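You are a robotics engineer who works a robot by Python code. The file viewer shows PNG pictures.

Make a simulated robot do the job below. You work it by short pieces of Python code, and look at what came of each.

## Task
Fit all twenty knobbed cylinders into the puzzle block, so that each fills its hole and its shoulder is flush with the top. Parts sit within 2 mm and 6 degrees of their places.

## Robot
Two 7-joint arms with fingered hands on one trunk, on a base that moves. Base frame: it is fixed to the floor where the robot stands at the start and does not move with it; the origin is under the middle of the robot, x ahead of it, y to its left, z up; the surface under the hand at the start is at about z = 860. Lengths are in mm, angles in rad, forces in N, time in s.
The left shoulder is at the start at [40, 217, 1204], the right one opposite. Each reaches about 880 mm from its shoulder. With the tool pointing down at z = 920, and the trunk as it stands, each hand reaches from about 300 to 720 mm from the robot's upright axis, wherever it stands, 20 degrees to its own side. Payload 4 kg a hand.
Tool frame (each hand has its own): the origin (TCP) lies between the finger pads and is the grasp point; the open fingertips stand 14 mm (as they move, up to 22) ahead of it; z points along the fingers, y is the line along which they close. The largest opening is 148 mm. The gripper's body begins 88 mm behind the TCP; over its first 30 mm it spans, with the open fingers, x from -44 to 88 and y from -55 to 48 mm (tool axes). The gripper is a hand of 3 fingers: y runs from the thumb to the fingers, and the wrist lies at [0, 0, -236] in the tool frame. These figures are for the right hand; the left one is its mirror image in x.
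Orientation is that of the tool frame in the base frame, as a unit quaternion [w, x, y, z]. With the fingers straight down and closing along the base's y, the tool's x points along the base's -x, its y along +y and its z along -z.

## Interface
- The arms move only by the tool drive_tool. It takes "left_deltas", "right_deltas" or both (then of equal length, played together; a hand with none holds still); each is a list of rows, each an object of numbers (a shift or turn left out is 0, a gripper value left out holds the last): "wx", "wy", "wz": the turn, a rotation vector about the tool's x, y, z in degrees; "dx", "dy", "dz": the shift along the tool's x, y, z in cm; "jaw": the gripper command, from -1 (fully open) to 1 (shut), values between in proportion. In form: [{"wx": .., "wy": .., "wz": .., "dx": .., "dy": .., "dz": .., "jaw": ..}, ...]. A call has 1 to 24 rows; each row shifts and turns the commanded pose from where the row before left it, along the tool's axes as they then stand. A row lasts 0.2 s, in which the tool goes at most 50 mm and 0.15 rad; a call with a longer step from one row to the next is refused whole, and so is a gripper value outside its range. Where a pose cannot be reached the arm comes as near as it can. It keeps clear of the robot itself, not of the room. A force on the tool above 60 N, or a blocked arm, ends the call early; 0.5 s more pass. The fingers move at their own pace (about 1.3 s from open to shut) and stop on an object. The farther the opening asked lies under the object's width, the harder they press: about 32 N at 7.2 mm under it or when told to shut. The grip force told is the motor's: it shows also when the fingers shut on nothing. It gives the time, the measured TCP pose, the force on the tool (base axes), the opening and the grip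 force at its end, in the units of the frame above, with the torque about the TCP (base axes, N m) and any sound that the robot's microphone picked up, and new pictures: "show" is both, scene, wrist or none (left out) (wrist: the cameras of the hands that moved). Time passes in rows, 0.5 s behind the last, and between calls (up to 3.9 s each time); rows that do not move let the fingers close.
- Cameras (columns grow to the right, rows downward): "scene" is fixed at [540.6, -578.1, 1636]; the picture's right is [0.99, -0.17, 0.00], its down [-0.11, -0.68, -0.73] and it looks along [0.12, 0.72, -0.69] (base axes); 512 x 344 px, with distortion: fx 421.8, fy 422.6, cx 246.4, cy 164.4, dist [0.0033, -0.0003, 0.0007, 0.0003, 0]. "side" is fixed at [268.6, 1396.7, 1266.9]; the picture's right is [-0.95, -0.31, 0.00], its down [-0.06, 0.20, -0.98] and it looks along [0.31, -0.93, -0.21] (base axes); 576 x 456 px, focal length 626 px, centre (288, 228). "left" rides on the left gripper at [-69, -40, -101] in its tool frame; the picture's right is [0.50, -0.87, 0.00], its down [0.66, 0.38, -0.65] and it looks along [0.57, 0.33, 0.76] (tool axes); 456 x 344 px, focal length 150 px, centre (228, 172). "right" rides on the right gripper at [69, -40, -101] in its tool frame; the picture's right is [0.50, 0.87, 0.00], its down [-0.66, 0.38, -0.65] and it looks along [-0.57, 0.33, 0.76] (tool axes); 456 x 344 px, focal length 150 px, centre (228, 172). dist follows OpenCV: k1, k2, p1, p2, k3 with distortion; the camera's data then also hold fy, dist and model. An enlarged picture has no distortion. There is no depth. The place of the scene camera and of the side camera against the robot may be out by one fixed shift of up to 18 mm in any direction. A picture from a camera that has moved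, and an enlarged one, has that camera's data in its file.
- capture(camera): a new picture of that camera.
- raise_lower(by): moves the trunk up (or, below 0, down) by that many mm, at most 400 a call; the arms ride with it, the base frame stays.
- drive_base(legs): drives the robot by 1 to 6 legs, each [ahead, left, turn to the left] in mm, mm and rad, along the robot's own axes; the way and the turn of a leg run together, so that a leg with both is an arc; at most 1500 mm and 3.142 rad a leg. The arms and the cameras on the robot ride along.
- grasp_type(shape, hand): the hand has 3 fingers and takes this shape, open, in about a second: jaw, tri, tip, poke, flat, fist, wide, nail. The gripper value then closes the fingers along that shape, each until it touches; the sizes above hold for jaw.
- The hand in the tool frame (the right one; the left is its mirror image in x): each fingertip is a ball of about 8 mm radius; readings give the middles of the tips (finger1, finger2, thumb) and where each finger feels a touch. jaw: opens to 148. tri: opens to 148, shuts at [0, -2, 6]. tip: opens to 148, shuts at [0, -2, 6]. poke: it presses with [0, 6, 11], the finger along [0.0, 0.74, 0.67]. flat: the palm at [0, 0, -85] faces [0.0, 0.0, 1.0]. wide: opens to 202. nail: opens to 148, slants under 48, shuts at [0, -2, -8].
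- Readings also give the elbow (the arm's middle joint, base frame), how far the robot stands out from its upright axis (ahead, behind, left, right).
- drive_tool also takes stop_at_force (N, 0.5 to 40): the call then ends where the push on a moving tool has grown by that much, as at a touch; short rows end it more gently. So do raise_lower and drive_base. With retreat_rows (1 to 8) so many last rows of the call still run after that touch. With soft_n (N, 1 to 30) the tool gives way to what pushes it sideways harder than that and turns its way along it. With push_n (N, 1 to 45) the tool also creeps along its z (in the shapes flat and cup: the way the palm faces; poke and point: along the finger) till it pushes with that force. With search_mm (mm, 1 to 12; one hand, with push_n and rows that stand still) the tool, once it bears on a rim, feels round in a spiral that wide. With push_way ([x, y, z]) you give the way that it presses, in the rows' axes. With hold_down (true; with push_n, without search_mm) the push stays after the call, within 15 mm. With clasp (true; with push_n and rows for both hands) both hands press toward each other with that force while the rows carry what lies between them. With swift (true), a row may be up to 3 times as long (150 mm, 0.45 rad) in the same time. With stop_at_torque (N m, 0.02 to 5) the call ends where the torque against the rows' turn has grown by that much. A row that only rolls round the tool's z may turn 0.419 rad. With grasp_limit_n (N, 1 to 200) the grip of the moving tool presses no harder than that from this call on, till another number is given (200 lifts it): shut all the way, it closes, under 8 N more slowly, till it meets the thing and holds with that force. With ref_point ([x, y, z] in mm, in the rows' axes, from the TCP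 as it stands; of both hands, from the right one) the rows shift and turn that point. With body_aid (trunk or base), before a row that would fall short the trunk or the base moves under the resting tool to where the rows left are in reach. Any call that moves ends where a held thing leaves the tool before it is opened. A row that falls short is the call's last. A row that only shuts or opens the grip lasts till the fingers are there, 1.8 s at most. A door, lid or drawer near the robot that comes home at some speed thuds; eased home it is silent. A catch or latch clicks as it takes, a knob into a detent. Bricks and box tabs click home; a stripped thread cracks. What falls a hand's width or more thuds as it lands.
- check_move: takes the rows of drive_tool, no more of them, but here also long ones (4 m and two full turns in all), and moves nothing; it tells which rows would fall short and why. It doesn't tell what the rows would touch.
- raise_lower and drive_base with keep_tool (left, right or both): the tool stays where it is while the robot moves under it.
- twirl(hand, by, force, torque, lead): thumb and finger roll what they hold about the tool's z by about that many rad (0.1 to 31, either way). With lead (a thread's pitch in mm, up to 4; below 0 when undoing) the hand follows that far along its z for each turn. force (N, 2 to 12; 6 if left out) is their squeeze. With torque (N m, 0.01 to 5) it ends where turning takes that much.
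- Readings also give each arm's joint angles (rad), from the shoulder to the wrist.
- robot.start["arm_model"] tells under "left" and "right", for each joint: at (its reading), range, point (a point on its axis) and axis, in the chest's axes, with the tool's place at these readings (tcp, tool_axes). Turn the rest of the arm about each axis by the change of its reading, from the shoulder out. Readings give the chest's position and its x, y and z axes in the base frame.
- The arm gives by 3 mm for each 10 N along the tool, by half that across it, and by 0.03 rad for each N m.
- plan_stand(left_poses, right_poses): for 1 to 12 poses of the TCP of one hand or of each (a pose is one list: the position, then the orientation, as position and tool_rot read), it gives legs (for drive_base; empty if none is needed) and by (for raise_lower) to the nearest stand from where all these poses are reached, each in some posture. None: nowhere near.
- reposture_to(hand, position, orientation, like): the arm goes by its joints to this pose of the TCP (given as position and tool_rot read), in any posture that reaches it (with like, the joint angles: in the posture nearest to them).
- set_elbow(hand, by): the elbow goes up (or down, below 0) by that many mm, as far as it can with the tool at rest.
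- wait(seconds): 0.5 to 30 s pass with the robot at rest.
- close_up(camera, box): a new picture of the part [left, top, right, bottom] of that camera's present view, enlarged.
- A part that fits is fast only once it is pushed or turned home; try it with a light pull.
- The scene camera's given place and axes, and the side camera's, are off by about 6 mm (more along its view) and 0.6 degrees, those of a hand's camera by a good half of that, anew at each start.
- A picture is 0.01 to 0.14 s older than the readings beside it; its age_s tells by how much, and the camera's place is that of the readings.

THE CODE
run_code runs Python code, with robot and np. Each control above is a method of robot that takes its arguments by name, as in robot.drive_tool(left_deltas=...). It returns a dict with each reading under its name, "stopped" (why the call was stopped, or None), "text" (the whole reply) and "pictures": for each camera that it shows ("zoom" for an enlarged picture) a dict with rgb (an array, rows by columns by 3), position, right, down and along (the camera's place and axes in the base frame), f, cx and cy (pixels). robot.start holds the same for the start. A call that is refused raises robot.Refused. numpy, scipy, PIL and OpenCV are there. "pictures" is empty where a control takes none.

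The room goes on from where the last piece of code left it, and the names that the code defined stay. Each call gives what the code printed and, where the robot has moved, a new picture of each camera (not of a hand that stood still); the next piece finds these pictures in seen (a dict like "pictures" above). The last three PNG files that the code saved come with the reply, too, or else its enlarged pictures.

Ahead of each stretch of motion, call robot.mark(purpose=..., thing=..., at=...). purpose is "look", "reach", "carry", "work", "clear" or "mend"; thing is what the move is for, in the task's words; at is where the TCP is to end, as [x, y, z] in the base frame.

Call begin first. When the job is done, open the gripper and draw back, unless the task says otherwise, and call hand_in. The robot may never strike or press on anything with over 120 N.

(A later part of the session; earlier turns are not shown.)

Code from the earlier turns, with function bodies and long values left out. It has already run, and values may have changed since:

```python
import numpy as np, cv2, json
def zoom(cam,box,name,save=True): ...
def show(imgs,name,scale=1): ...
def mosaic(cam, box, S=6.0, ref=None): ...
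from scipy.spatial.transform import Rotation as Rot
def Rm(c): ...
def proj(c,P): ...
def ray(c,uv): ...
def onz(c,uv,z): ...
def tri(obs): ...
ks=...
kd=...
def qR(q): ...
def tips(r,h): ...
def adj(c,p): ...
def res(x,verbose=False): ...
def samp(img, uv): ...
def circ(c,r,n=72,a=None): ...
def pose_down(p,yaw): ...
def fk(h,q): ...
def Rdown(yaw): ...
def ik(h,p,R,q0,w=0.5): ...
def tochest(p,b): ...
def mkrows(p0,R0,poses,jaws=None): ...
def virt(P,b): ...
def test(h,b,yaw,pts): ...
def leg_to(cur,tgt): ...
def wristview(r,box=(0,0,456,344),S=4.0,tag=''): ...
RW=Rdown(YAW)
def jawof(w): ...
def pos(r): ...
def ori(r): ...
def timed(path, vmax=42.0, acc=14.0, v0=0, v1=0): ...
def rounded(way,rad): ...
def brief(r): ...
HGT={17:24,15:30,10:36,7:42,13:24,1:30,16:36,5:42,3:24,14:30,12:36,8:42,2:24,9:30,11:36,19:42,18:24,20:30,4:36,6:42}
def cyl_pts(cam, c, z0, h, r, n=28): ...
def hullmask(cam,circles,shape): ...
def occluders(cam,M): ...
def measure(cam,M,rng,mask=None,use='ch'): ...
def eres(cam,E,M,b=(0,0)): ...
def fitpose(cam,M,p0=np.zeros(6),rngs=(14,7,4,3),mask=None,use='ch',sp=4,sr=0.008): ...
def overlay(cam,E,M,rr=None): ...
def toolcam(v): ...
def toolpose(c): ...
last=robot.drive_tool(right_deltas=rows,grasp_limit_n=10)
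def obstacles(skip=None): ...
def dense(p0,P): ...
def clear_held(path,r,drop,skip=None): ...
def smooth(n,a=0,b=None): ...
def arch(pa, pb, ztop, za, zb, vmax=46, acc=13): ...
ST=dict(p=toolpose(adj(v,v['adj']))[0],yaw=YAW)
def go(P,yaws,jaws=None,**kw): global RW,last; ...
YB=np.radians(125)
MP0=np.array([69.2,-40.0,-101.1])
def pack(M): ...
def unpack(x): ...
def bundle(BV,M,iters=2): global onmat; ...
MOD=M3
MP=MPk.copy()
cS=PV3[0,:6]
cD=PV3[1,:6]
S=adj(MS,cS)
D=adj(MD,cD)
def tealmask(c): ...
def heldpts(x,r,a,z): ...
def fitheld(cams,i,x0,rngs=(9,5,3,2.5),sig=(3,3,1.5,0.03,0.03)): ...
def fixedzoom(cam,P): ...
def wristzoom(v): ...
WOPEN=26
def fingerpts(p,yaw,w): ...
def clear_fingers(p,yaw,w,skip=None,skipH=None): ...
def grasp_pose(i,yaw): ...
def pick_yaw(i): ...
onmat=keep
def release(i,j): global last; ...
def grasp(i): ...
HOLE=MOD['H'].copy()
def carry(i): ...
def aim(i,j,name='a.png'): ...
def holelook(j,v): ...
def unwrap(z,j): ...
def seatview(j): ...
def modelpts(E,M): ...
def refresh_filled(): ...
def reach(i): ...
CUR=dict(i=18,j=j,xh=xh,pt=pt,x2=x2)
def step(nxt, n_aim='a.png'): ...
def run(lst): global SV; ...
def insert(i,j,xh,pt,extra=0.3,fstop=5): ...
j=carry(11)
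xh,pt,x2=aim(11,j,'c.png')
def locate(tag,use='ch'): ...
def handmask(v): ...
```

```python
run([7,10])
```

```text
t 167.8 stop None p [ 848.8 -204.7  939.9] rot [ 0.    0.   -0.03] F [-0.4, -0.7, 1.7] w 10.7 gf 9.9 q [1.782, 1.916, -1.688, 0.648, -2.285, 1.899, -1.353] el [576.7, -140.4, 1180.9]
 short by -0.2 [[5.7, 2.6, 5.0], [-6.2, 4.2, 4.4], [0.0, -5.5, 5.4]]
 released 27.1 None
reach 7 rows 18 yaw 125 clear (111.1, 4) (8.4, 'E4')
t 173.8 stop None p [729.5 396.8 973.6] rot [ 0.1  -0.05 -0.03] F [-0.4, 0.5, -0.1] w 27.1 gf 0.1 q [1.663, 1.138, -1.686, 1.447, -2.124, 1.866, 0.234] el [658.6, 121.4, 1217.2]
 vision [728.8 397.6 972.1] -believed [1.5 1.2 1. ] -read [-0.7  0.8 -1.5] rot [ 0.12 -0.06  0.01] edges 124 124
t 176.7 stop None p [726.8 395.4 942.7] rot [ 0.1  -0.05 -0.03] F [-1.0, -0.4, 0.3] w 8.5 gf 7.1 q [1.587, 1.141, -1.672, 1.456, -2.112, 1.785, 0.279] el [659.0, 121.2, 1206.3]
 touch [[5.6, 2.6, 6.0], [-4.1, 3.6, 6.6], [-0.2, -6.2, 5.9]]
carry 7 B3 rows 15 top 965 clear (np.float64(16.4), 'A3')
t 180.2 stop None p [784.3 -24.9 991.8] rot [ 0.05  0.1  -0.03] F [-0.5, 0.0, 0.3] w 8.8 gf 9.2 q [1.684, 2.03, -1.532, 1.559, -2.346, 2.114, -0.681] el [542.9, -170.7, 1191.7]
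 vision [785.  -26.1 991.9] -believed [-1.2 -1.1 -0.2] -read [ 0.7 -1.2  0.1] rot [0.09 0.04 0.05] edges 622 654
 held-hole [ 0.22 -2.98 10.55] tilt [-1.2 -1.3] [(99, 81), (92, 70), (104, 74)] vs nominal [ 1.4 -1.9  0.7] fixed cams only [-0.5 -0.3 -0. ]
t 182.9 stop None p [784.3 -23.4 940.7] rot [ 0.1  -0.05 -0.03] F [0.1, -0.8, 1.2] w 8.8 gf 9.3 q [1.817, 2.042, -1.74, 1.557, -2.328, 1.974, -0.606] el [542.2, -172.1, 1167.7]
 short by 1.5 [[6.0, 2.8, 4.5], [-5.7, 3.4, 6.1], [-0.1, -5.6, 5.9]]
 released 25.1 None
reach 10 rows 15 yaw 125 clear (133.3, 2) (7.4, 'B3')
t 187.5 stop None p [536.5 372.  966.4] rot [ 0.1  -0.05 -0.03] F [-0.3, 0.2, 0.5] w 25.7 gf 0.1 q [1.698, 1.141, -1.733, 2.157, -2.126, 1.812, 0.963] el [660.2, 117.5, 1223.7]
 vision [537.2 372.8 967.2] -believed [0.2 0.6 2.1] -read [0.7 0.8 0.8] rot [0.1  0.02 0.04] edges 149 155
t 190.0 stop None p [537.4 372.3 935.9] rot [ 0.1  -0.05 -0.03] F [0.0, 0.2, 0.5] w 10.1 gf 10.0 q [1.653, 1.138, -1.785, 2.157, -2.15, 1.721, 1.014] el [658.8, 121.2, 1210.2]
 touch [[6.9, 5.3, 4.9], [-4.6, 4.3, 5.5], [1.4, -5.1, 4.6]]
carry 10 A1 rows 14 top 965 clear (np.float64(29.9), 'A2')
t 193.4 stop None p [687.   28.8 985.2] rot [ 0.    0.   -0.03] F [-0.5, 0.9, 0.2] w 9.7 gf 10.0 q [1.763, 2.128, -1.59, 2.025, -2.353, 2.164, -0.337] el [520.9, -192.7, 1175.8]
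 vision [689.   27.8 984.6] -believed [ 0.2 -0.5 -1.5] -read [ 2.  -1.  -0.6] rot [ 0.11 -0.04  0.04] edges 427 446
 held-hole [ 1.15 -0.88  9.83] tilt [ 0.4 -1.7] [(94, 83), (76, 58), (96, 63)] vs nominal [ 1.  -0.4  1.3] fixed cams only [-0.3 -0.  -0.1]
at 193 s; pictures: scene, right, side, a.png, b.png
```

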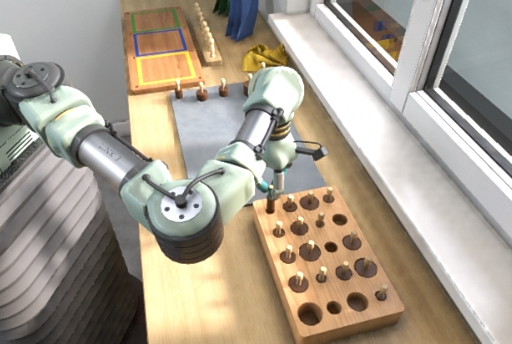

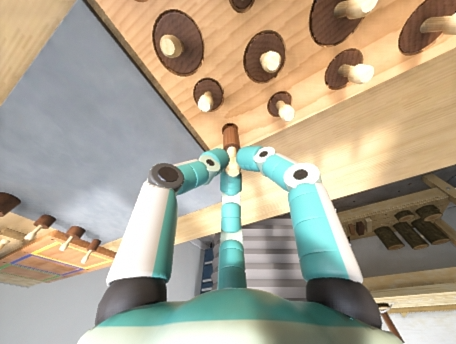

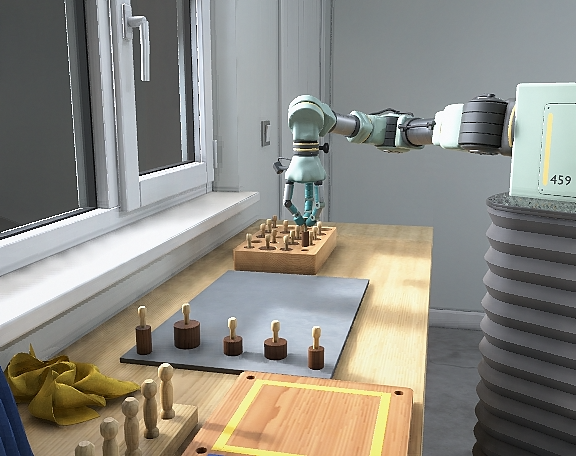

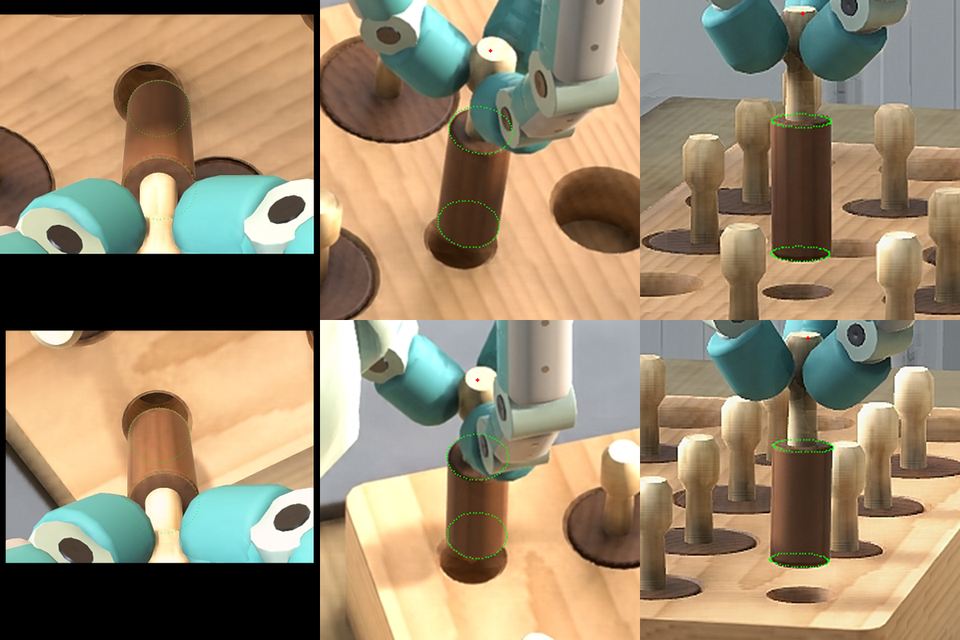

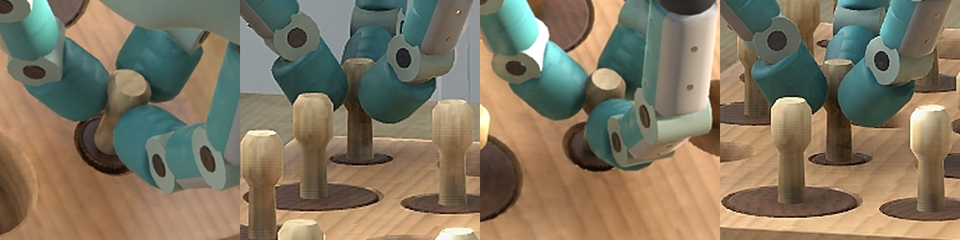

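```python
run([1,2])
```

```text
t 195.9 stop None p [688.   29.1 939.4] rot [ 0.1  -0.05 -0.03] F [0.9, 0.7, 1.3] w 9.7 gf 10.0 q [1.831, 2.147, -1.756, 2.028, -2.365, 2.04, -0.274] el [517.6, -193.8, 1155.7]
 short by 0.1 [[7.4, 4.2, 4.6], [-3.8, 3.8, 5.2], [0.9, -6.1, 4.9]]
 released 26.9 None
reach 1 rows 17 yaw 125 clear (42.1, 2) (8.2, 'A1')
t 201.6 stop None p [509.7 565.9 960.6] rot [ 0.1  -0.05 -0.03] F [1.2, 0.0, -0.1] w 27.1 gf 0.1 q [1.639, 0.621, -1.705, 1.51, -2.066, 1.778, 0.85] el [595.9, 294.9, 1222.8]
 vision [508.9 567.1 959.9] -believed [-0.7  0.7  0.7] -read [-0.8  1.2 -0.7] rot [ 0.11 -0.13  0.06] edges 92 104
t 204.1 stop None p [509.6 566.1 929.9] rot [ 0.1  -0.05 -0.03] F [0.7, 0.0, -0.6] w 10.7 gf 9.8 q [1.58, 0.62, -1.707, 1.503, -2.087, 1.726, 0.874] el [598.7, 295.4, 1204.6]
 touch [[6.8, 3.0, 4.7], [-5.0, 3.2, 4.8], [0.3, -5.5, 5.8]]
carry 1 C3 rows 21 top 965 clear (np.float64(17.1), 'B3')
t 208.9 stop None p [790.9 -87.8 978.1] rot [ 0.    0.   -0.03] F [0.7, -0.5, 0.2] w 10.9 gf 9.9 q [1.744, 2.091, -1.567, 1.426, -2.402, 2.114, -0.876] el [531.6, -185.2, 1177.4]
 vision [792.8 -88.  977.8] -believed [ 0.9 -1.2 -2.3] -read [ 1.9 -0.2 -0.3] rot [ 0.1  -0.01  0.06] edges 497 542
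 held-hole [ 0.96 -1.84  8.32] tilt [0.1 0.8] [(98, 66), (88, 57), (97, 73)] vs nominal [ 0.1 -0.6  0.6] fixed cams only [-0.5 -0.5  0.1]
t 212.0 stop None p [790. -86. 941.] rot [ 0.1  -0.05 -0.03] F [-0.6, -0.7, 0.3] w 12.2 gf 10.3 q [1.827, 2.107, -1.702, 1.438, -2.375, 2.009, -0.81] el [527.9, -183.3, 1161.1]
 short by 1.4 [[5.6, 2.9, 5.1], [-4.8, 2.6, 5.2], [0.4, -5.9, 5.5]]
 released 27.3 None
reach 2 rows 20 yaw 125 clear (23.2, 3) (7.7, 'C3')
t 218.7 stop None p [579.8 545.5 955.9] rot [ 0.1  -0.05 -0.03] F [0.5, -0.2, 0.1] w 27.6 gf 0.0 q [1.63, 0.724, -1.707, 1.422, -2.07, 1.78, 0.661] el [618.3, 267.3, 1217.3]
 vision [579.3 547.2 955.2] -believed [-1.1  0.5  2. ] -read [-0.5  1.7 -0.7] rot [ 0.15 -0.19  0.05] edges 90 100
t 221.5 stop None p [581.1 546.9 924. ] rot [ 0.1  -0.05 -0.03] F [0.5, 0.3, 1.0] w 9.0 gf 9.7 q [1.567, 0.723, -1.703, 1.412, -2.082, 1.721, 0.682] el [618.4, 268.9, 1198.7]
 touch [[5.7, 4.0, 5.0], [-4.8, 3.2, 5.2], [-0.2, -6.0, 5.5]]
carry 2 E3 rows 23 top 975 clear (np.float64(21.0), 'E4')
t 227.2 stop None p [ 803.5 -211.   973.5] rot [ 0.1  -0.05 -0.03] F [-0.1, -0.1, -0.3] w 9.1 gf 10.4 q [1.602, 2.11, -1.527, 1.016, -2.272, 1.983, -1.229] el [524.4, -192.8, 1196.4]
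 vision [ 804.6 -211.   972.1] -believed [ 1.4 -0.8 -2. ] -read [ 1.1  0.  -1.4] rot [ 0.15 -0.07  0.07] edges 300 307
 held-hole [ 1.68 -0.49  8.55] tilt [1.3 1.3] [(102, 71), (78, 56), (65, 52)] vs nominal [0.3 0.3 0.6] fixed cams only [-0.2 -0.3  0.2]
at 227 s; pictures: scene, right, side, a.png, b.png
```

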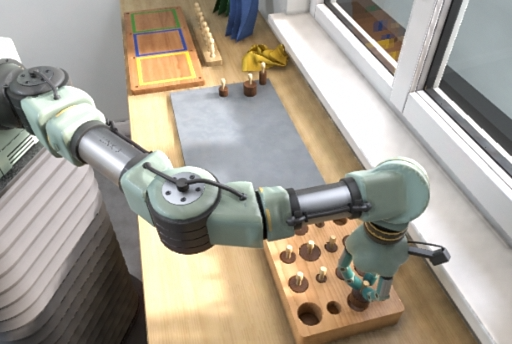

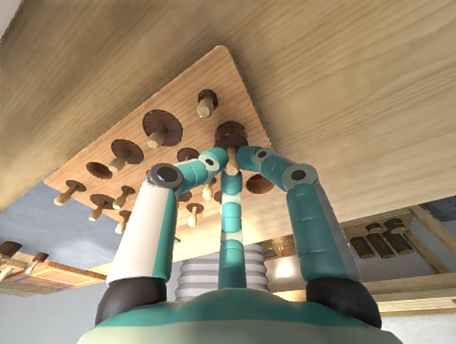

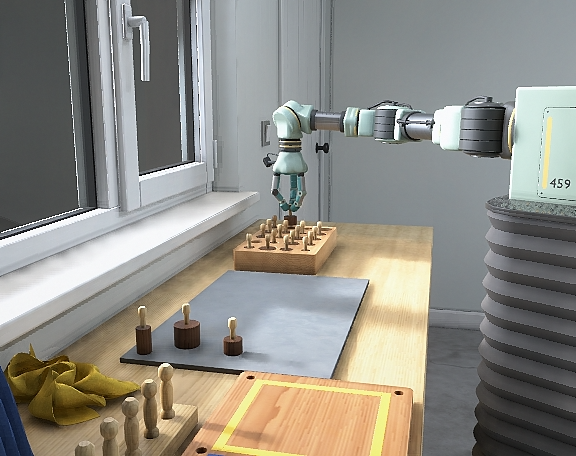

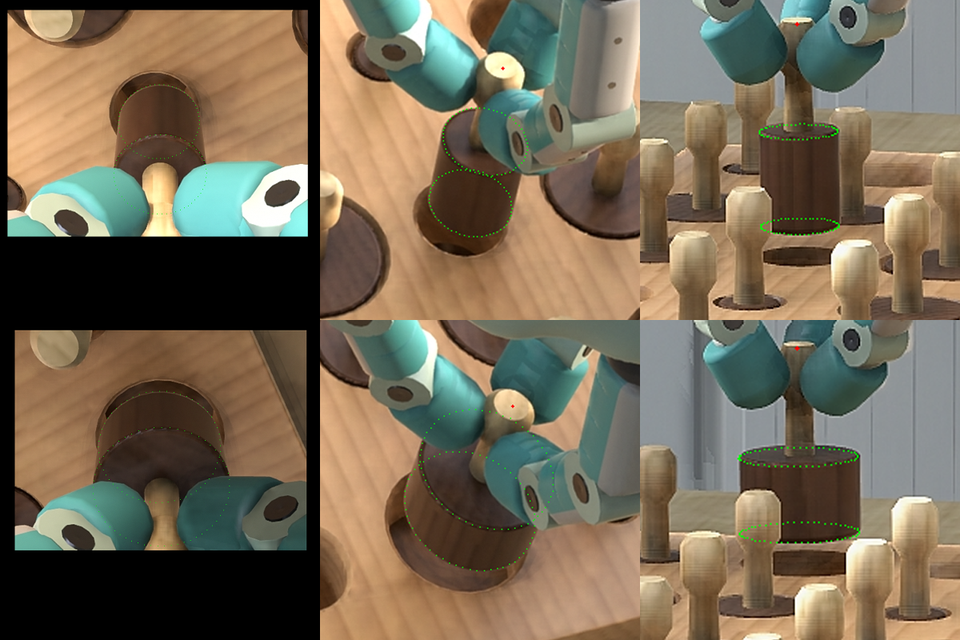

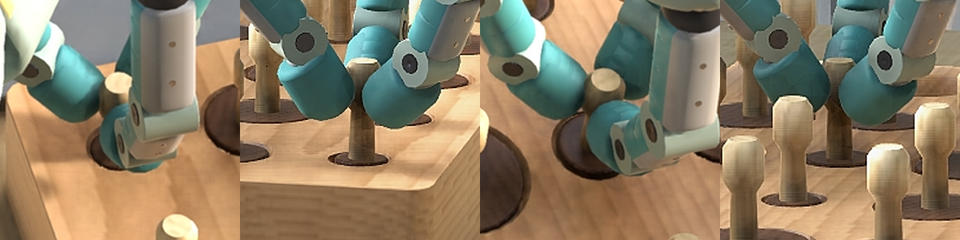

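```python
run([3,4])
```

```text
t 229.1 stop None p [ 801.8 -210.8  940.8] rot [ 0.    0.   -0.03] F [-0.2, -0.7, 0.2] w 9.1 gf 10.3 q [1.721, 2.122, -1.628, 1.026, -2.3, 1.937, -1.203] el [520.1, -194.8, 1175.4]
 short by 0.0 [[5.8, 3.9, 5.8], [-4.2, 3.0, 4.6], [0.1, -5.7, 4.9]]
 released 25.7 None
reach 3 rows 22 yaw 125 clear (37.2, 4) (8.9, 'E3')
t 235.8 stop None p [648.3 555.5 956.7] rot [ 0.1  -0.05 -0.03] F [0.2, 0.1, -0.8] w 26.0 gf 0.0 q [1.597, 0.702, -1.662, 1.136, -2.096, 1.822, 0.38] el [612.5, 272.2, 1209.2]
 vision [648.1 556.9 956.1] -believed [-0.1  1.   2.9] -read [-0.2  1.4 -0.6] rot [-0.11 -0.05  0.04] edges 111 136
t 238.3 stop None p [646.2 554.9 922.8] rot [ 0.1  -0.05 -0.03] F [-0.4, -0.4, -0.6] w 8.6 gf 7.0 q [1.532, 0.702, -1.648, 1.134, -2.1, 1.759, 0.412] el [616.7, 274.2, 1188.7]
 touch [[4.8, 3.5, 6.8], [-5.5, 3.1, 5.9], [-0.2, -6.1, 6.5]]
carry 3 B4 rows 19 top 965 clear (np.float64(16.0), 'A4')
t 242.7 stop None p [831.4 -22.4 972.1] rot [ 0.    0.   -0.03] F [-0.3, 0.4, -0.2] w 9.6 gf 9.8 q [1.838, 1.915, -1.662, 1.318, -2.416, 2.101, -0.799] el [577.6, -138.8, 1177.2]
 vision [832.3 -22.6 972. ] -believed [ 0.3 -1.8 -2.1] -read [ 0.9 -0.2 -0.1] rot [ 0.08 -0.01  0.04] edges 446 461
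 held-hole [-0.48 -1.    8.79] tilt [1.1 0.9] [(93, 56), (90, 73), (99, 79)] vs nominal [-0.8  0.8  0.9] fixed cams only [-0.1 -0.2 -0. ]
t 245.4 stop None p [830.9 -22.5 940. ] rot [ 0.1  -0.05 -0.03] F [-0.6, 1.1, 1.0] w 9.8 gf 10.0 q [1.899, 1.927, -1.796, 1.318, -2.349, 1.981, -0.728] el [571.4, -139.4, 1167.3]
 short by 0.9 [[5.7, 3.2, 5.2], [-6.1, 2.7, 4.6], [-0.2, -5.6, 4.3]]
 released 26.2 None
reach 4 rows 18 yaw 125 clear (14.2, 5) (9.0, 'B4')
t 251.8 stop None p [732.8 549.3 967.3] rot [ 0.1  -0.05 -0.03] F [0.2, 0.2, -0.6] w 26.8 gf 0.0 q [1.613, 0.63, -1.691, 0.696, -2.063, 1.852, -0.002] el [602.8, 296.0, 1215.1]
 vision [732.1 549.9 966.5] -believed [0.2 1.2 1.4] -read [-0.7  0.6 -0.8] rot [-0.08 -0.16  0.01] edges 93 95
t 254.3 stop None p [731.  548.6 935.4] rot [ 0.1  -0.05 -0.03] F [-0.2, -1.1, 1.0] w 10.4 gf 6.9 q [1.553, 0.632, -1.67, 0.698, -2.053, 1.789, 0.03] el [599.6, 295.9, 1196.3]
 touch [[4.5, 2.9, 5.3], [-6.0, 3.7, 5.4], [-0.9, -4.7, 4.2]]
carry 4 E1 rows 23 top 975 clear (np.float64(21.0), 'D1')
t 260.0 stop None p [ 711.  -218.8  983.4] rot [ 0.1  -0.05 -0.03] F [-0.7, 0.3, -0.3] w 9.9 gf 6.9 q [1.618, 2.402, -1.494, 1.47, -2.309, 2.059, -1.108] el [433.4, -246.3, 1195.1]
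 vision [ 711.  -219.9  983.8] -believed [-0.7 -1.2 -2.3] -read [ 0.  -1.1  0.4] rot [ 0.15 -0.03  0.11] edges 499 527
 held-hole [-1.9   0.69  8.61] tilt [0.9 0.3] [(101, 70), (73, 37), (57, 32)] vs nominal [-1.2  1.9  0.9] fixed cams only [-0.6 -1.   0.3]
at 260 s; pictures: scene, right, side, a.png, b.png
```

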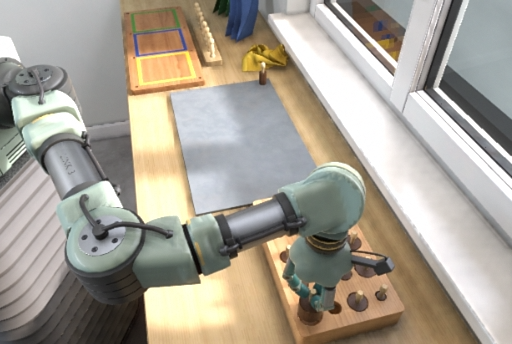

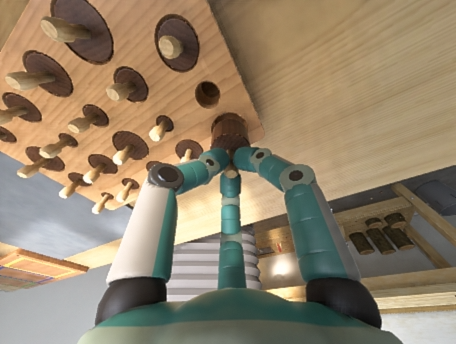

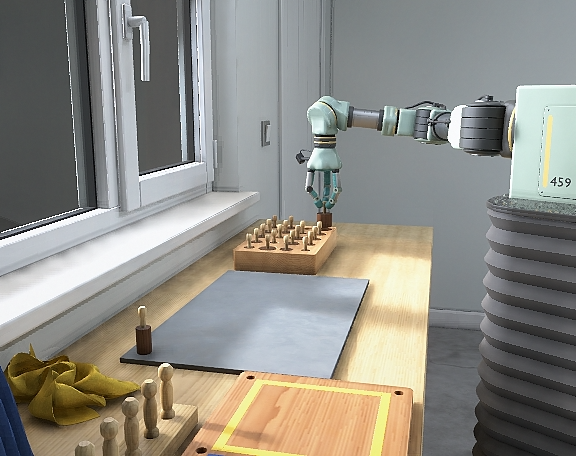

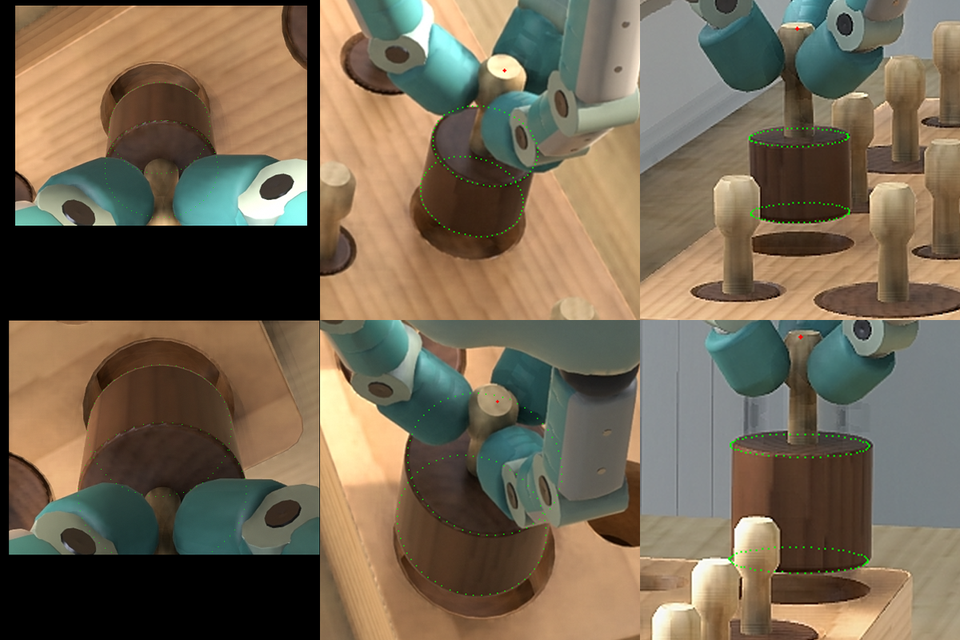

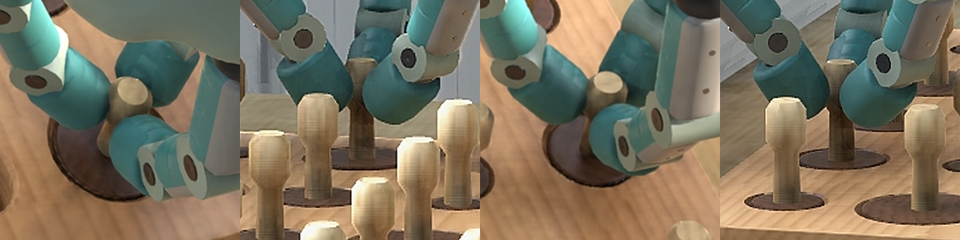

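```python
xm=CUR['xh']*0.75+CUR['x2']*0.25
ok=insert(4,CUR['j'],xm,CUR['pt']); show(seatview(CUR['j']),'b.png'); assert ok
release(4,CUR['j'])
Bc=(81,150.5,1.134)
def tocur(P,Bn): return Rot.from_euler('z',Bc[2]).as_matrix()@virt(P,Bn)+[Bc[0],Bc[1],0]
for Bn in((80,222,np.radians(75)),(79,235,np.radians(72))):
    yv=YB-(Bn[2]-Bc[2]); g5=grasp_pose(5,YB); e2=np.r_[HOLE[17],940]
    pts=[g5+[0,0,45],g5,g5+[0,0,95],e2+[0,0,100],e2]
    poses=[(ST['p']+[0,0,60],RW)]+[(tocur(p,Bn),Rdown(yv)) for p in pts]
    print(Bn,poses[1][0],robot.check_move(right_deltas=mkrows(ST['p'],RW,poses))['text'][:300])
```

```text
t 262.5 stop None p [ 711.9 -219.9  939.6] rot [ 0.    0.   -0.03] F [0.3, -0.1, 0.5] w 9.9 gf 6.6 q [1.721, 2.403, -1.599, 1.459, -2.346, 1.995, -1.084] el [430.5, -244.0, 1165.8]
 short by 1.0 [[5.0, 2.9, 5.7], [-7.7, 4.1, 5.1], [-1.7, -6.3, 5.1]]
 released 26.8 None
(80, 222, np.float64(1.3089969389957472)) [837.491 398.765 986.101] every row is in reach
right fingertips at the last pose, as now bent (base frame): [[669.0, -418.0, 934.0], [653.0, -386.0, 935.0], [689.0, -389.0, 934.0]]
(79, 235, np.float64(1.2566370614359172)) [822.864 424.992 986.101] every row is in reach
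right fingertips at the last pose, as now bent (base frame): [[697.0, -400.0, 934.0], [680.0, -368.0, 935.0], [716.0, -369.0, 934.0]]
at 264 s; pictures: scene, right, side, b.png
```

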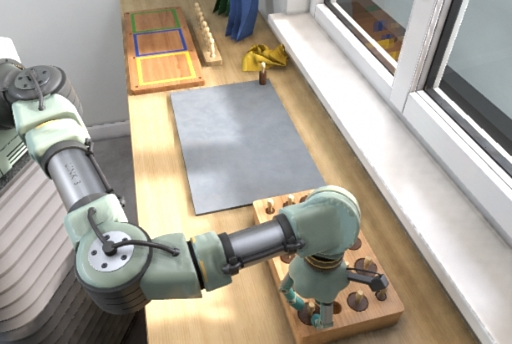

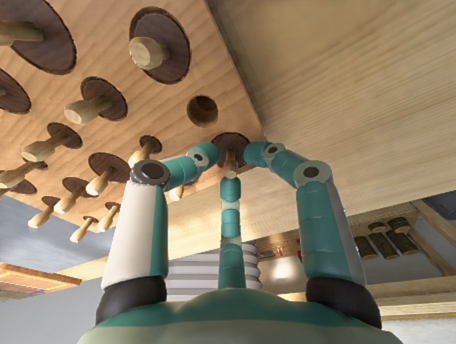

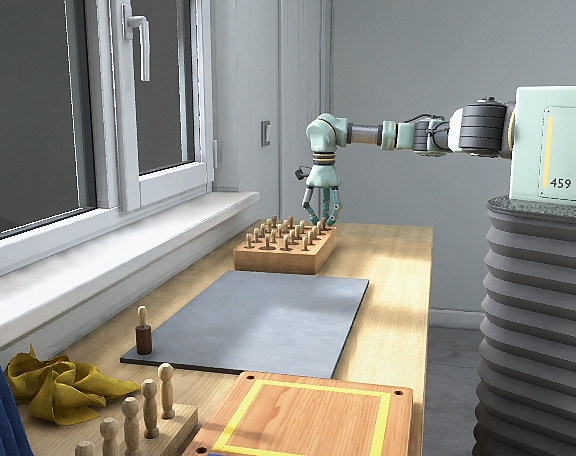

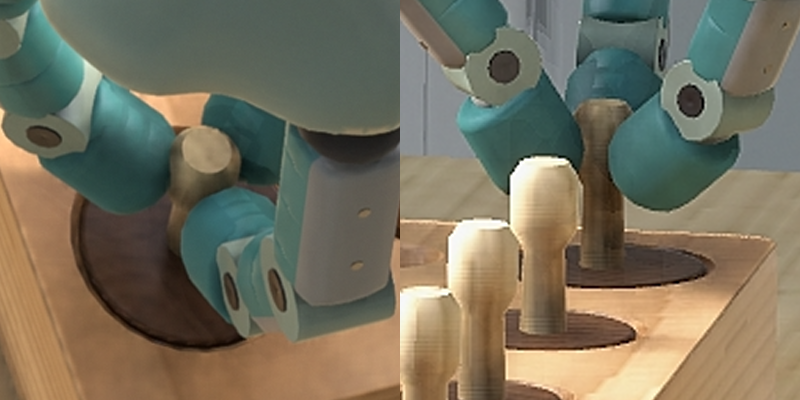

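```python
Bn=(79,232,np.radians(73)); yv=YB-(Bn[2]-Bc[2]); g5=grasp_pose(5,YB); pre=tocur(g5+[0,0,42],Bn); print(pre)
pa=ST['p']; P=timed(rounded([pa,[pa[0],pa[1],1004],pre],[(1004-pa[2]-27,110)]),46,13); n=len(P)
Q=dense(pa,P); print(n,min((clear_fingers(q,YB,WOPEN) for q in Q if q[2]>pa[2]+22),key=lambda t:t[0]))
robot.mark(purpose='reach',thing='knobbed cylinder',at=g5.tolist())
go(P,YB+(yv-YB)*smooth(n,3,n-1)); assert last['stopped'] is None
last=robot.drive_base(legs=[leg_to(Bc,Bn)]); print(last['stopped'],last['robot x, y, heading'])
R_=ori(last); ST['yaw']=float(np.arctan2(-R_[1,0],-R_[0,0])); RW=Rdown(ST['yaw']); ST['p']=pos(last); brief(last); print(np.degrees(ST['yaw']),g5)
v,pt=locate('hover5'); show(v['rgb'][200:800,500:1300],'a.png')
```

```text
[827.96  414.973 983.101]
19 (6.5, 'E1')
t 268.6 stop None p [827.  416.4 985.2] rot [ 0.26 -0.02  0.19] F [0.5, -0.8, 0.7] w 27.4 gf 0.1 q [1.7, 0.923, -1.794, 0.78, -2.018, 1.859, -0.087] el [643.7, 197.5, 1230.3]
None [82.4, 232.8, 1.273]
t 270.6 stop None p [783.1 596.9 986.8] rot [ 0.31  0.1  -0.  ] F [0.4, -0.3, -0.1] w 27.4 gf 0.1 q [1.7, 0.929, -1.794, 0.789, -2.019, 1.859, -0.082] el [633.6, 354.8, 1227.0]
125.23032321480378 [781.713 598.182 941.101]
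 vision [782.  596.7 986. ] -believed [-1.1 -0.2 -0.8] -read [-1.1 -0.2 -0.8] rot [ 0.3  -0.07 -0.02] edges 47 50
at 271 s; pictures: scene, right, left, side, a.png
```

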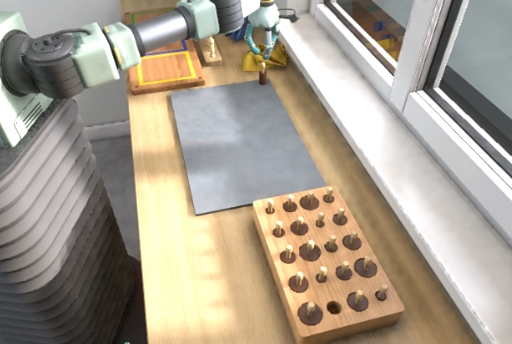

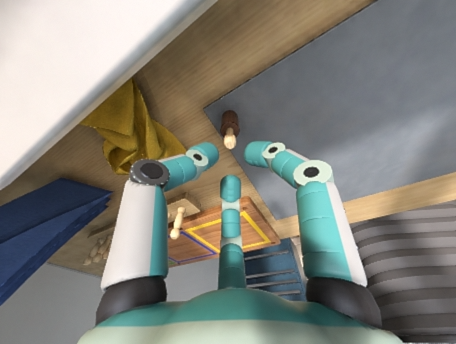

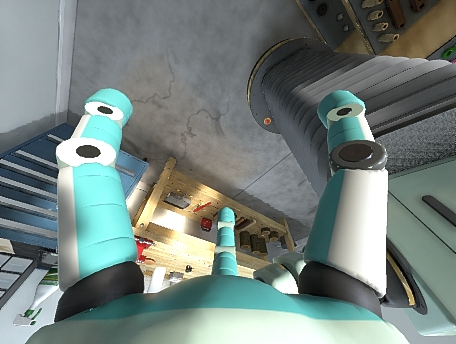

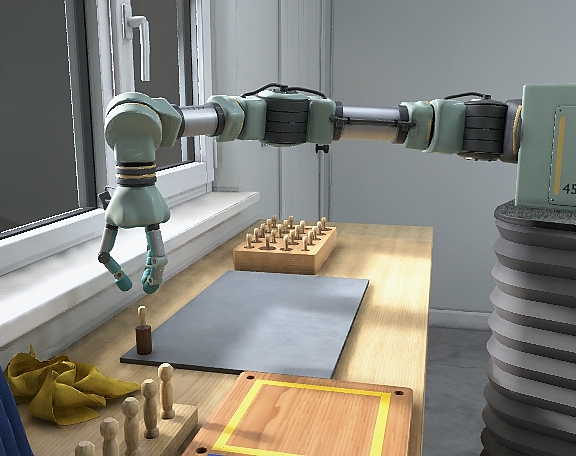

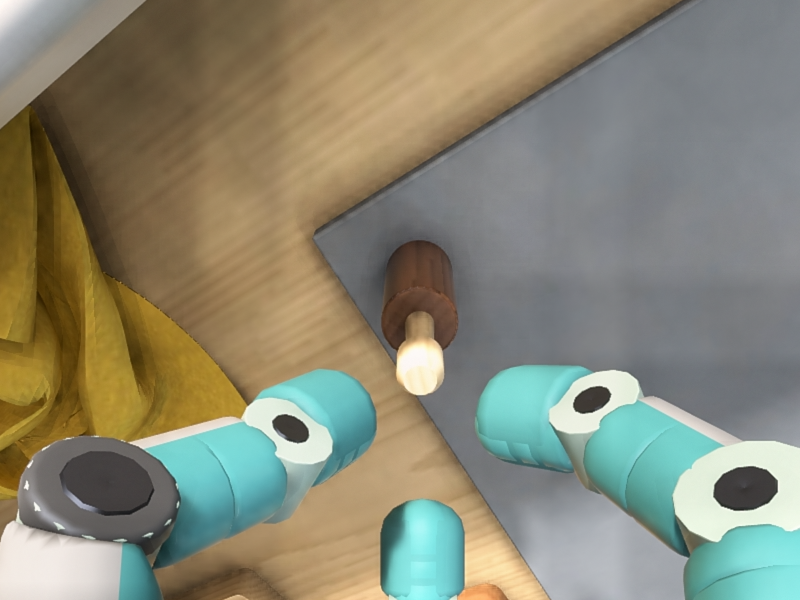

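```python
_arch=arch
def arch(pa,pb,ztop,za,zb,vmax=48,acc=14): return _arch(pa,pb,ztop,za,zb,vmax,acc)
def grasp2(i):
    pt=ST['p']; g=grasp_pose(i,ST['yaw'])
    P=timed(rounded([pt,[g[0],g[1],g[2]+20],g],[(9,9)]),vmax=16,acc=8); P=np.vstack([P,P[-1],P[-1]]); n=len(P)
    go(P,[ST['yaw']]*n,[None]*(n-1)+[1.0],grasp_limit_n=10)
    print(' touch',last.get('right_touch')); assert last['stopped'] is None and 6<last['right_width']<14 and len(last.get('right_touch',[]))==3
    onmat.discard(i)
grasp2(5); j=carry(5); xh,pt,x2=aim(5,j); CUR.update(i=5,j=j,xh=xh,pt=pt,x2=x2)
```

```text
t 273.6 stop None p [781.1 600.1 938.4] rot [ 0.26 -0.   -0.  ] F [-0.4, -0.7, 0.0] w 8.0 gf 9.6 q [1.593, 0.922, -1.754, 0.775, -1.983, 1.758, -0.04] el [630.6, 359.4, 1205.6]
 touch [[4.5, 3.7, 6.1], [-6.2, 2.4, 6.9], [0.1, -5.9, 6.8]]
carry 5 E2 rows 23 top 975 clear (np.float64(24.9), 'D2')
t 278.8 stop None p [ 755.6 -214.   987.4] rot [0.31 0.1  0.23] F [0.0, 0.2, 0.1] w 8.4 gf 9.5 q [1.564, 2.339, -1.489, 0.745, -2.278, 1.995, -1.595] el [500.4, -101.1, 1211.6]
 vision [ 756.6 -214.3  987.4] -believed [-0.9  0.2 -4.6] -read [ 1.  -0.3 -0. ] rot [0.24 0.09 0.31] edges 386 410
 held-hole [-1.14 -0.8   6.92] tilt [-0.8 -0.5] [(94, 67), (79, 39), (67, 45)] vs nominal [-0.2 -1.   1.5] fixed cams only [-0.5 -0.9  0.4]
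at 279 s; pictures: scene, right, side, a.png
```

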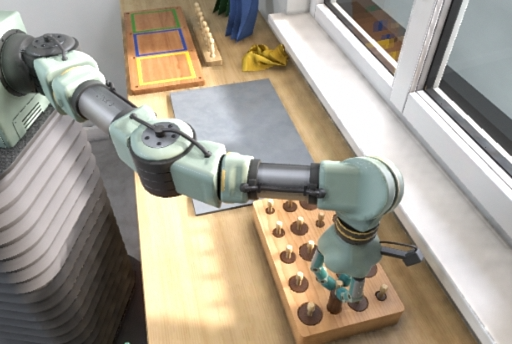

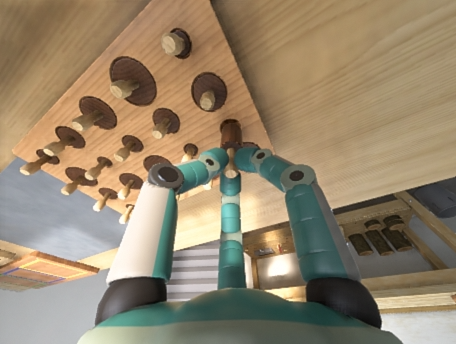

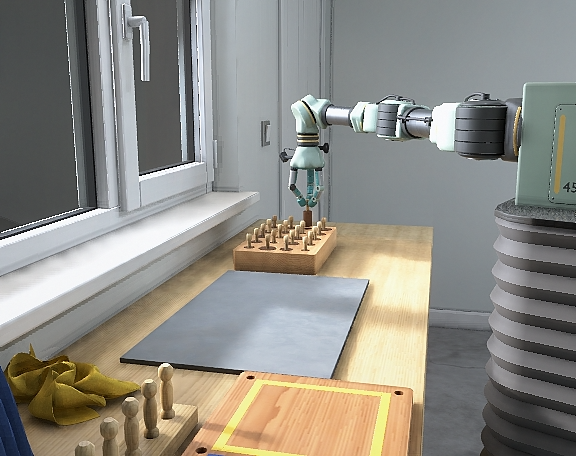

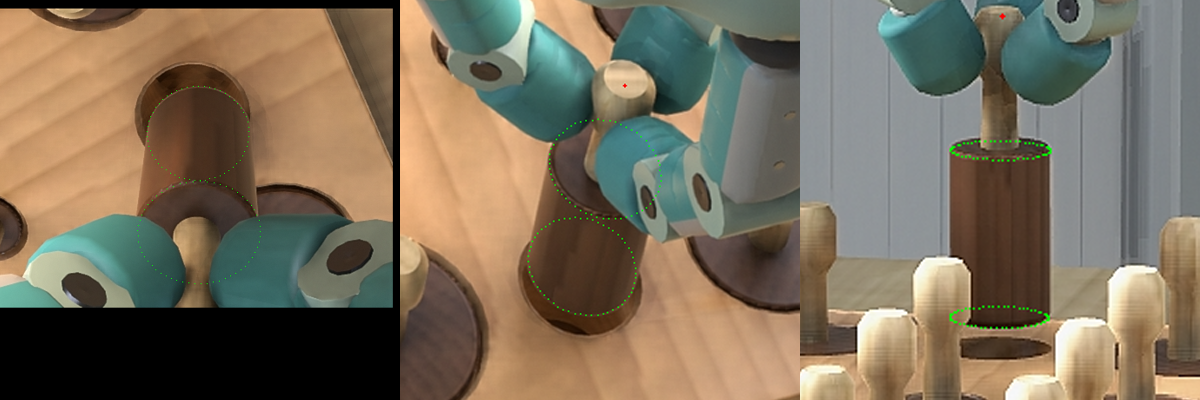

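```python
xm=CUR['xh']*0.75+CUR['x2']*0.25
ok=insert(5,CUR['j'],xm,CUR['pt']); show(seatview(CUR['j']),'b.png'); assert ok
release(5,CUR['j'])
pa=ST['p']; pe=np.array([640,200,1060.])
P=timed(rounded([pa,[pa[0],pa[1],1030],pe],[(1030-pa[2]-30,120)]),44,13); n=len(P)
Q=dense(pa,P); print(n,min((clear_fingers(q,YB,WOPEN) for q in Q if q[2]>pa[2]+22),key=lambda t:t[0]))
robot.mark(purpose='clear',thing='puzzle block',at=pe.tolist())
f=smooth(n,5,n-1)
go(P,[ST['yaw']]*n,[jawof(WOPEN)+(-1-jawof(WOPEN))*k for k in f])
FS=adj(mosaic('scene',[245,170,410,340]),cS); FD=adj(mosaic('side',[225,205,345,281]),cD)
show(FS['rgb'],'a.png',1.3); show(FD['rgb'],'c.png',2)
```

```text
t 281.7 stop None p [ 757.7 -213.8  938.5] rot [0.15 0.05 0.23] F [-0.6, -0.6, 0.1] w 8.4 gf 9.6 q [1.682, 2.337, -1.574, 0.74, -2.29, 1.906, -1.552] el [502.0, -96.2, 1180.3]
 short by 0.2 [[5.8, 3.1, 5.8], [-5.6, 3.4, 4.8], [0.0, -5.4, 4.8]]
 released 25.1 None
15 (8.6, 'E2')
t 286.5 stop None p [ 639.5  200.3 1063.5] rot [ 0.26 -0.    0.23] F [-1.0, -0.2, -0.1] w 145.2 gf 0.1 q [1.6, 2.135, -1.222, 2.204, -2.26, 2.393, -0.145] el [557.1, -53.7, 1208.6]
at 287 s; pictures: scene, right, side, b.png, a.png, c.png
```

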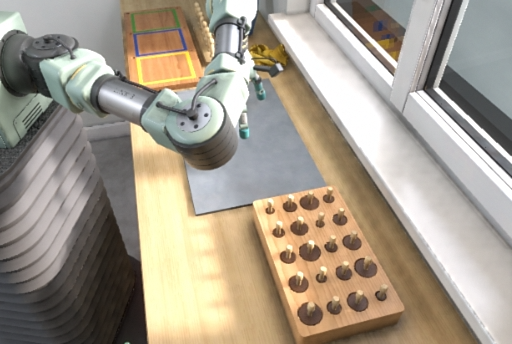

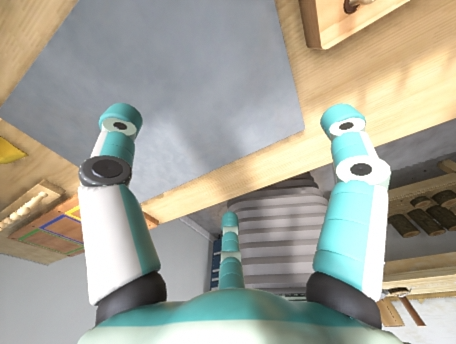

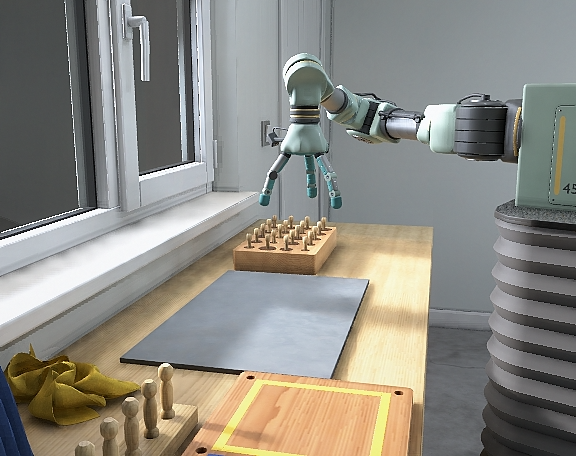

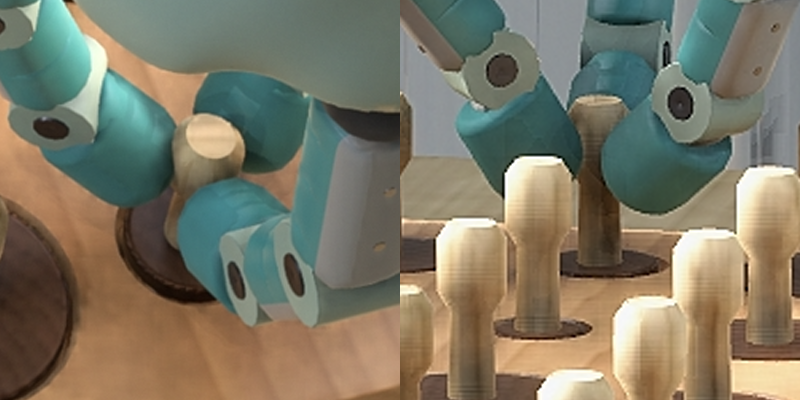

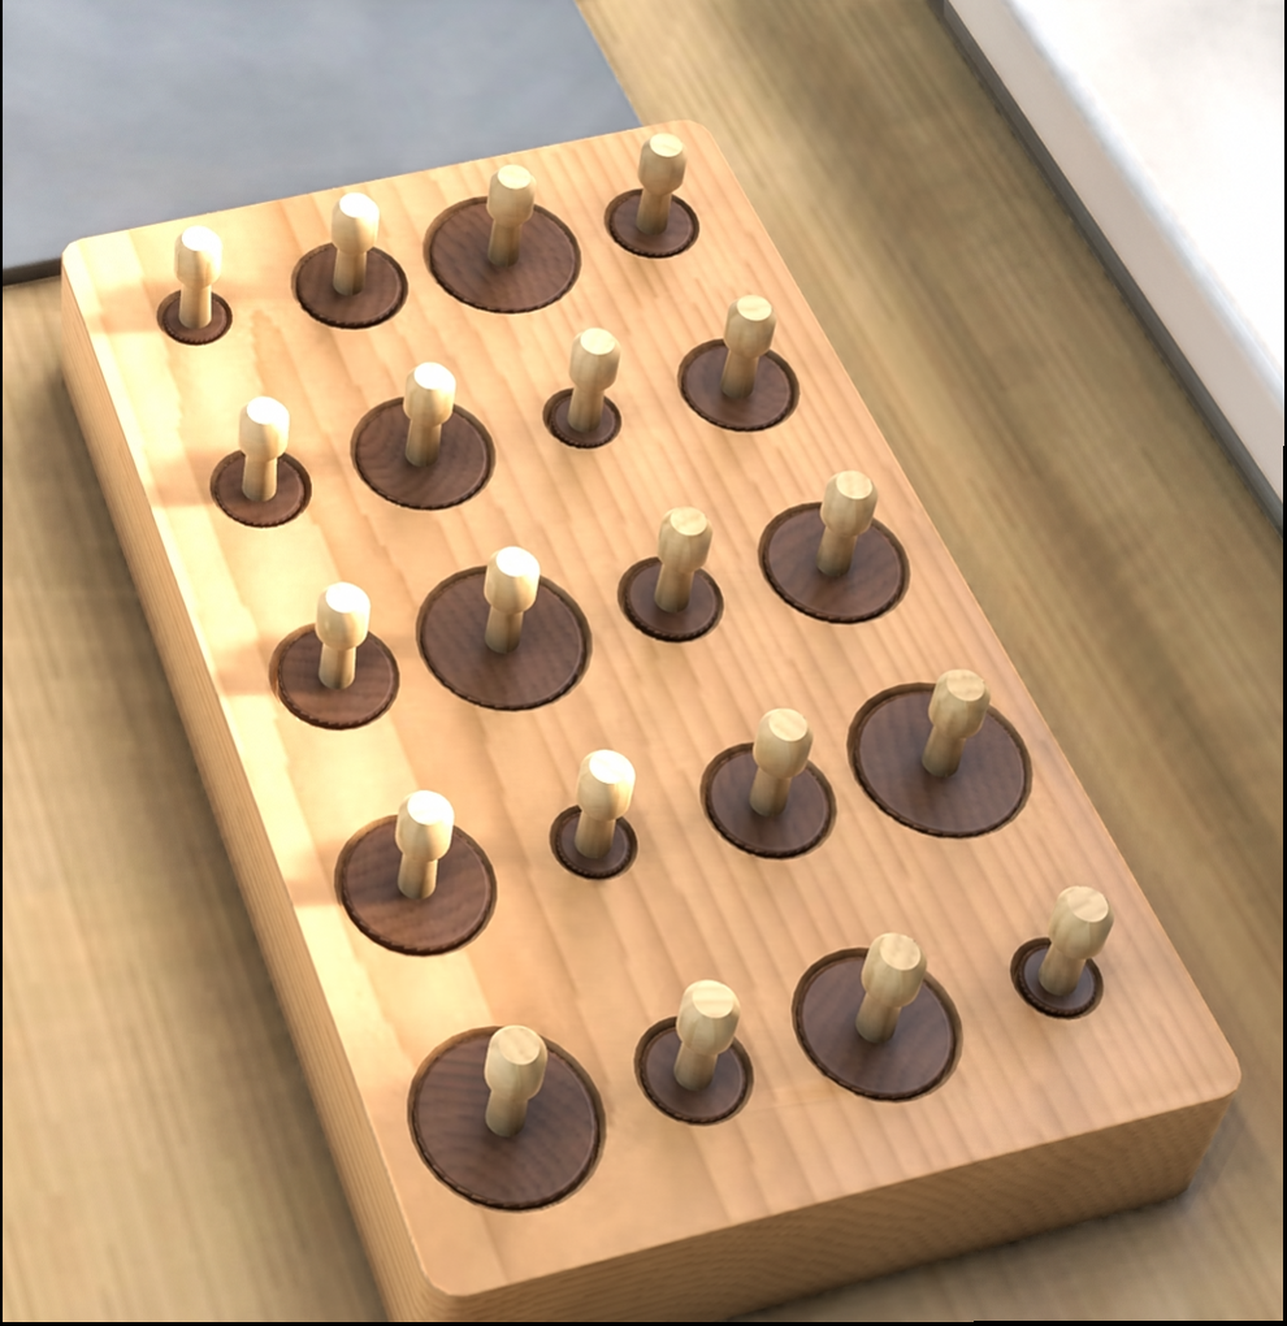

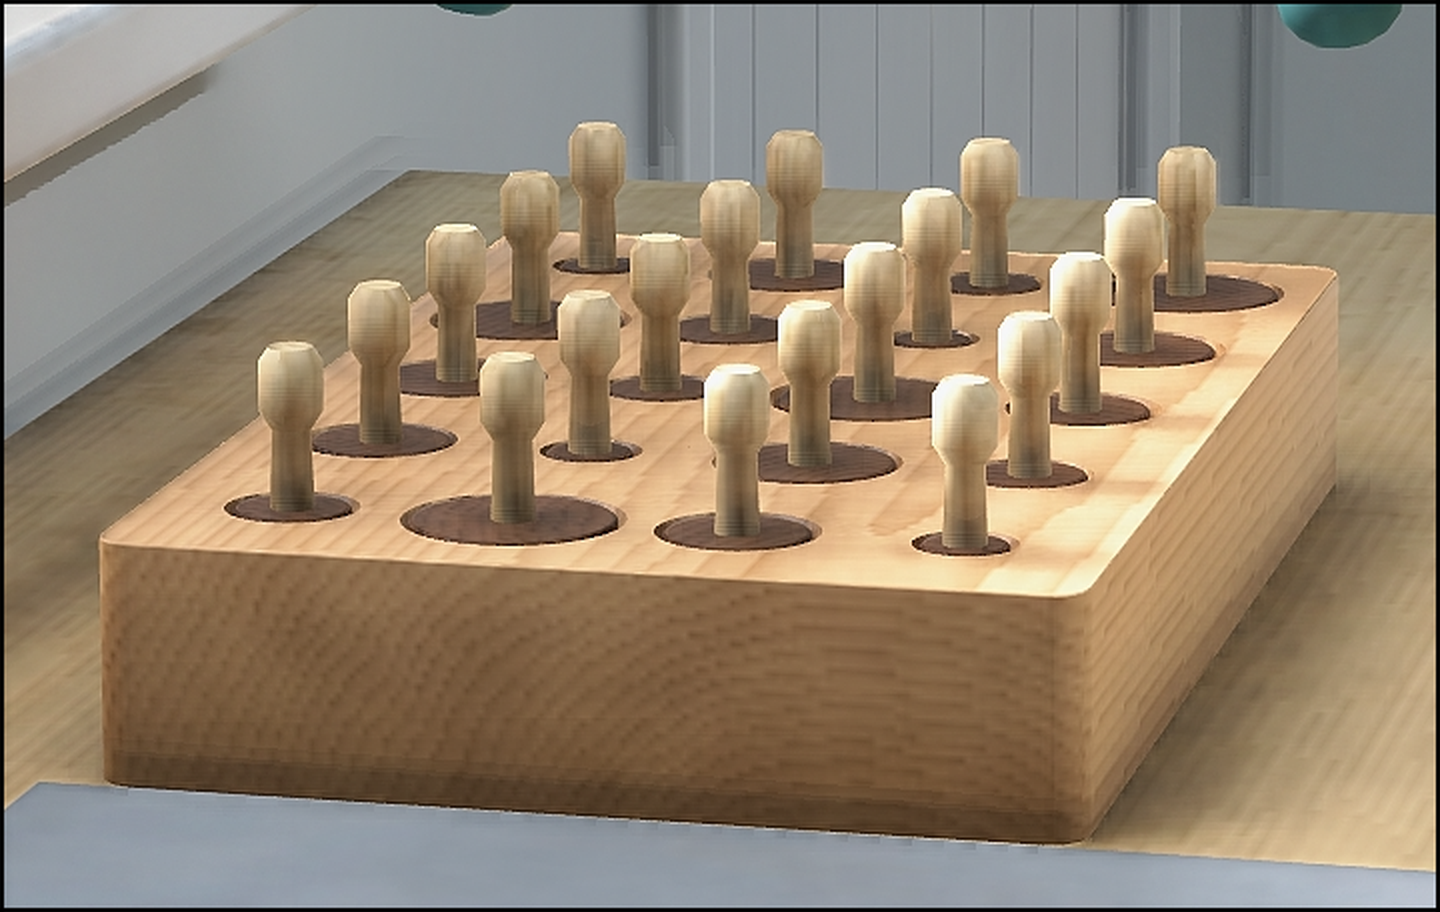

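```python
a=np.array([(198,239),(356,206),(512,177),(663,146),(264,409),(431,376),(597,341),(750,307),(343,597),(513,561),(686,522),(852,485),(425,806),(607,765),(784,724),(963,685),(517,1042),(710,997),(896,950),(1086,902)])/1.3
b=np.array([(965,379),(736,369),(511,356),(289,346),(1029,316),(809,305),(588,294),(378,285),(1080,257),(874,246),(659,237),(455,228),(1134,202),(931,192),(729,184),(529,174),(1187,150),(989,141),(794,133),(597,126)])/2.
T=np.array([tri([(FS,a[k]),(FD,b[k])])[0] for k in range(20)])
print('knob top over block top',(T[:,2]-MOD['zt']).round(1).reshape(5,4),sep='\n')
print('off the hole axis',np.hypot(*(T[:,:2]-HOLE).T).round(1).reshape(5,4),sep='\n')
ref=np.array([tri([(S,ks[k]),(D,kd[k])])[0][2]-MOD['zm']-HGT[k+1]*MOD['hk'] for k in range(20)]); print('knob length on the mat',ref.mean().round(2),ref.std().round(2))
```

```text
knob top over block top
[[33.  32.9 33.  32.8]
 [33.  33.  33.1 32.9]
 [32.9 33.1 33.  32.9]
 [33.1 33.2 32.9 33. ]
 [33.3 33.3 33.2 33.1]]
off the hole axis
[[0.2 0.4 0.5 0.2]
 [0.6 0.7 0.7 1. ]
 [0.6 0.9 0.2 0.3]
 [0.9 0.5 0.8 0.7]
 [1.1 1.  1.3 0.4]]
knob length on the mat 32.85 0.17
at 287 s; pictures: none, as the robot has not moved
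```

Request:
hand_in()

```text
Handed in.
```

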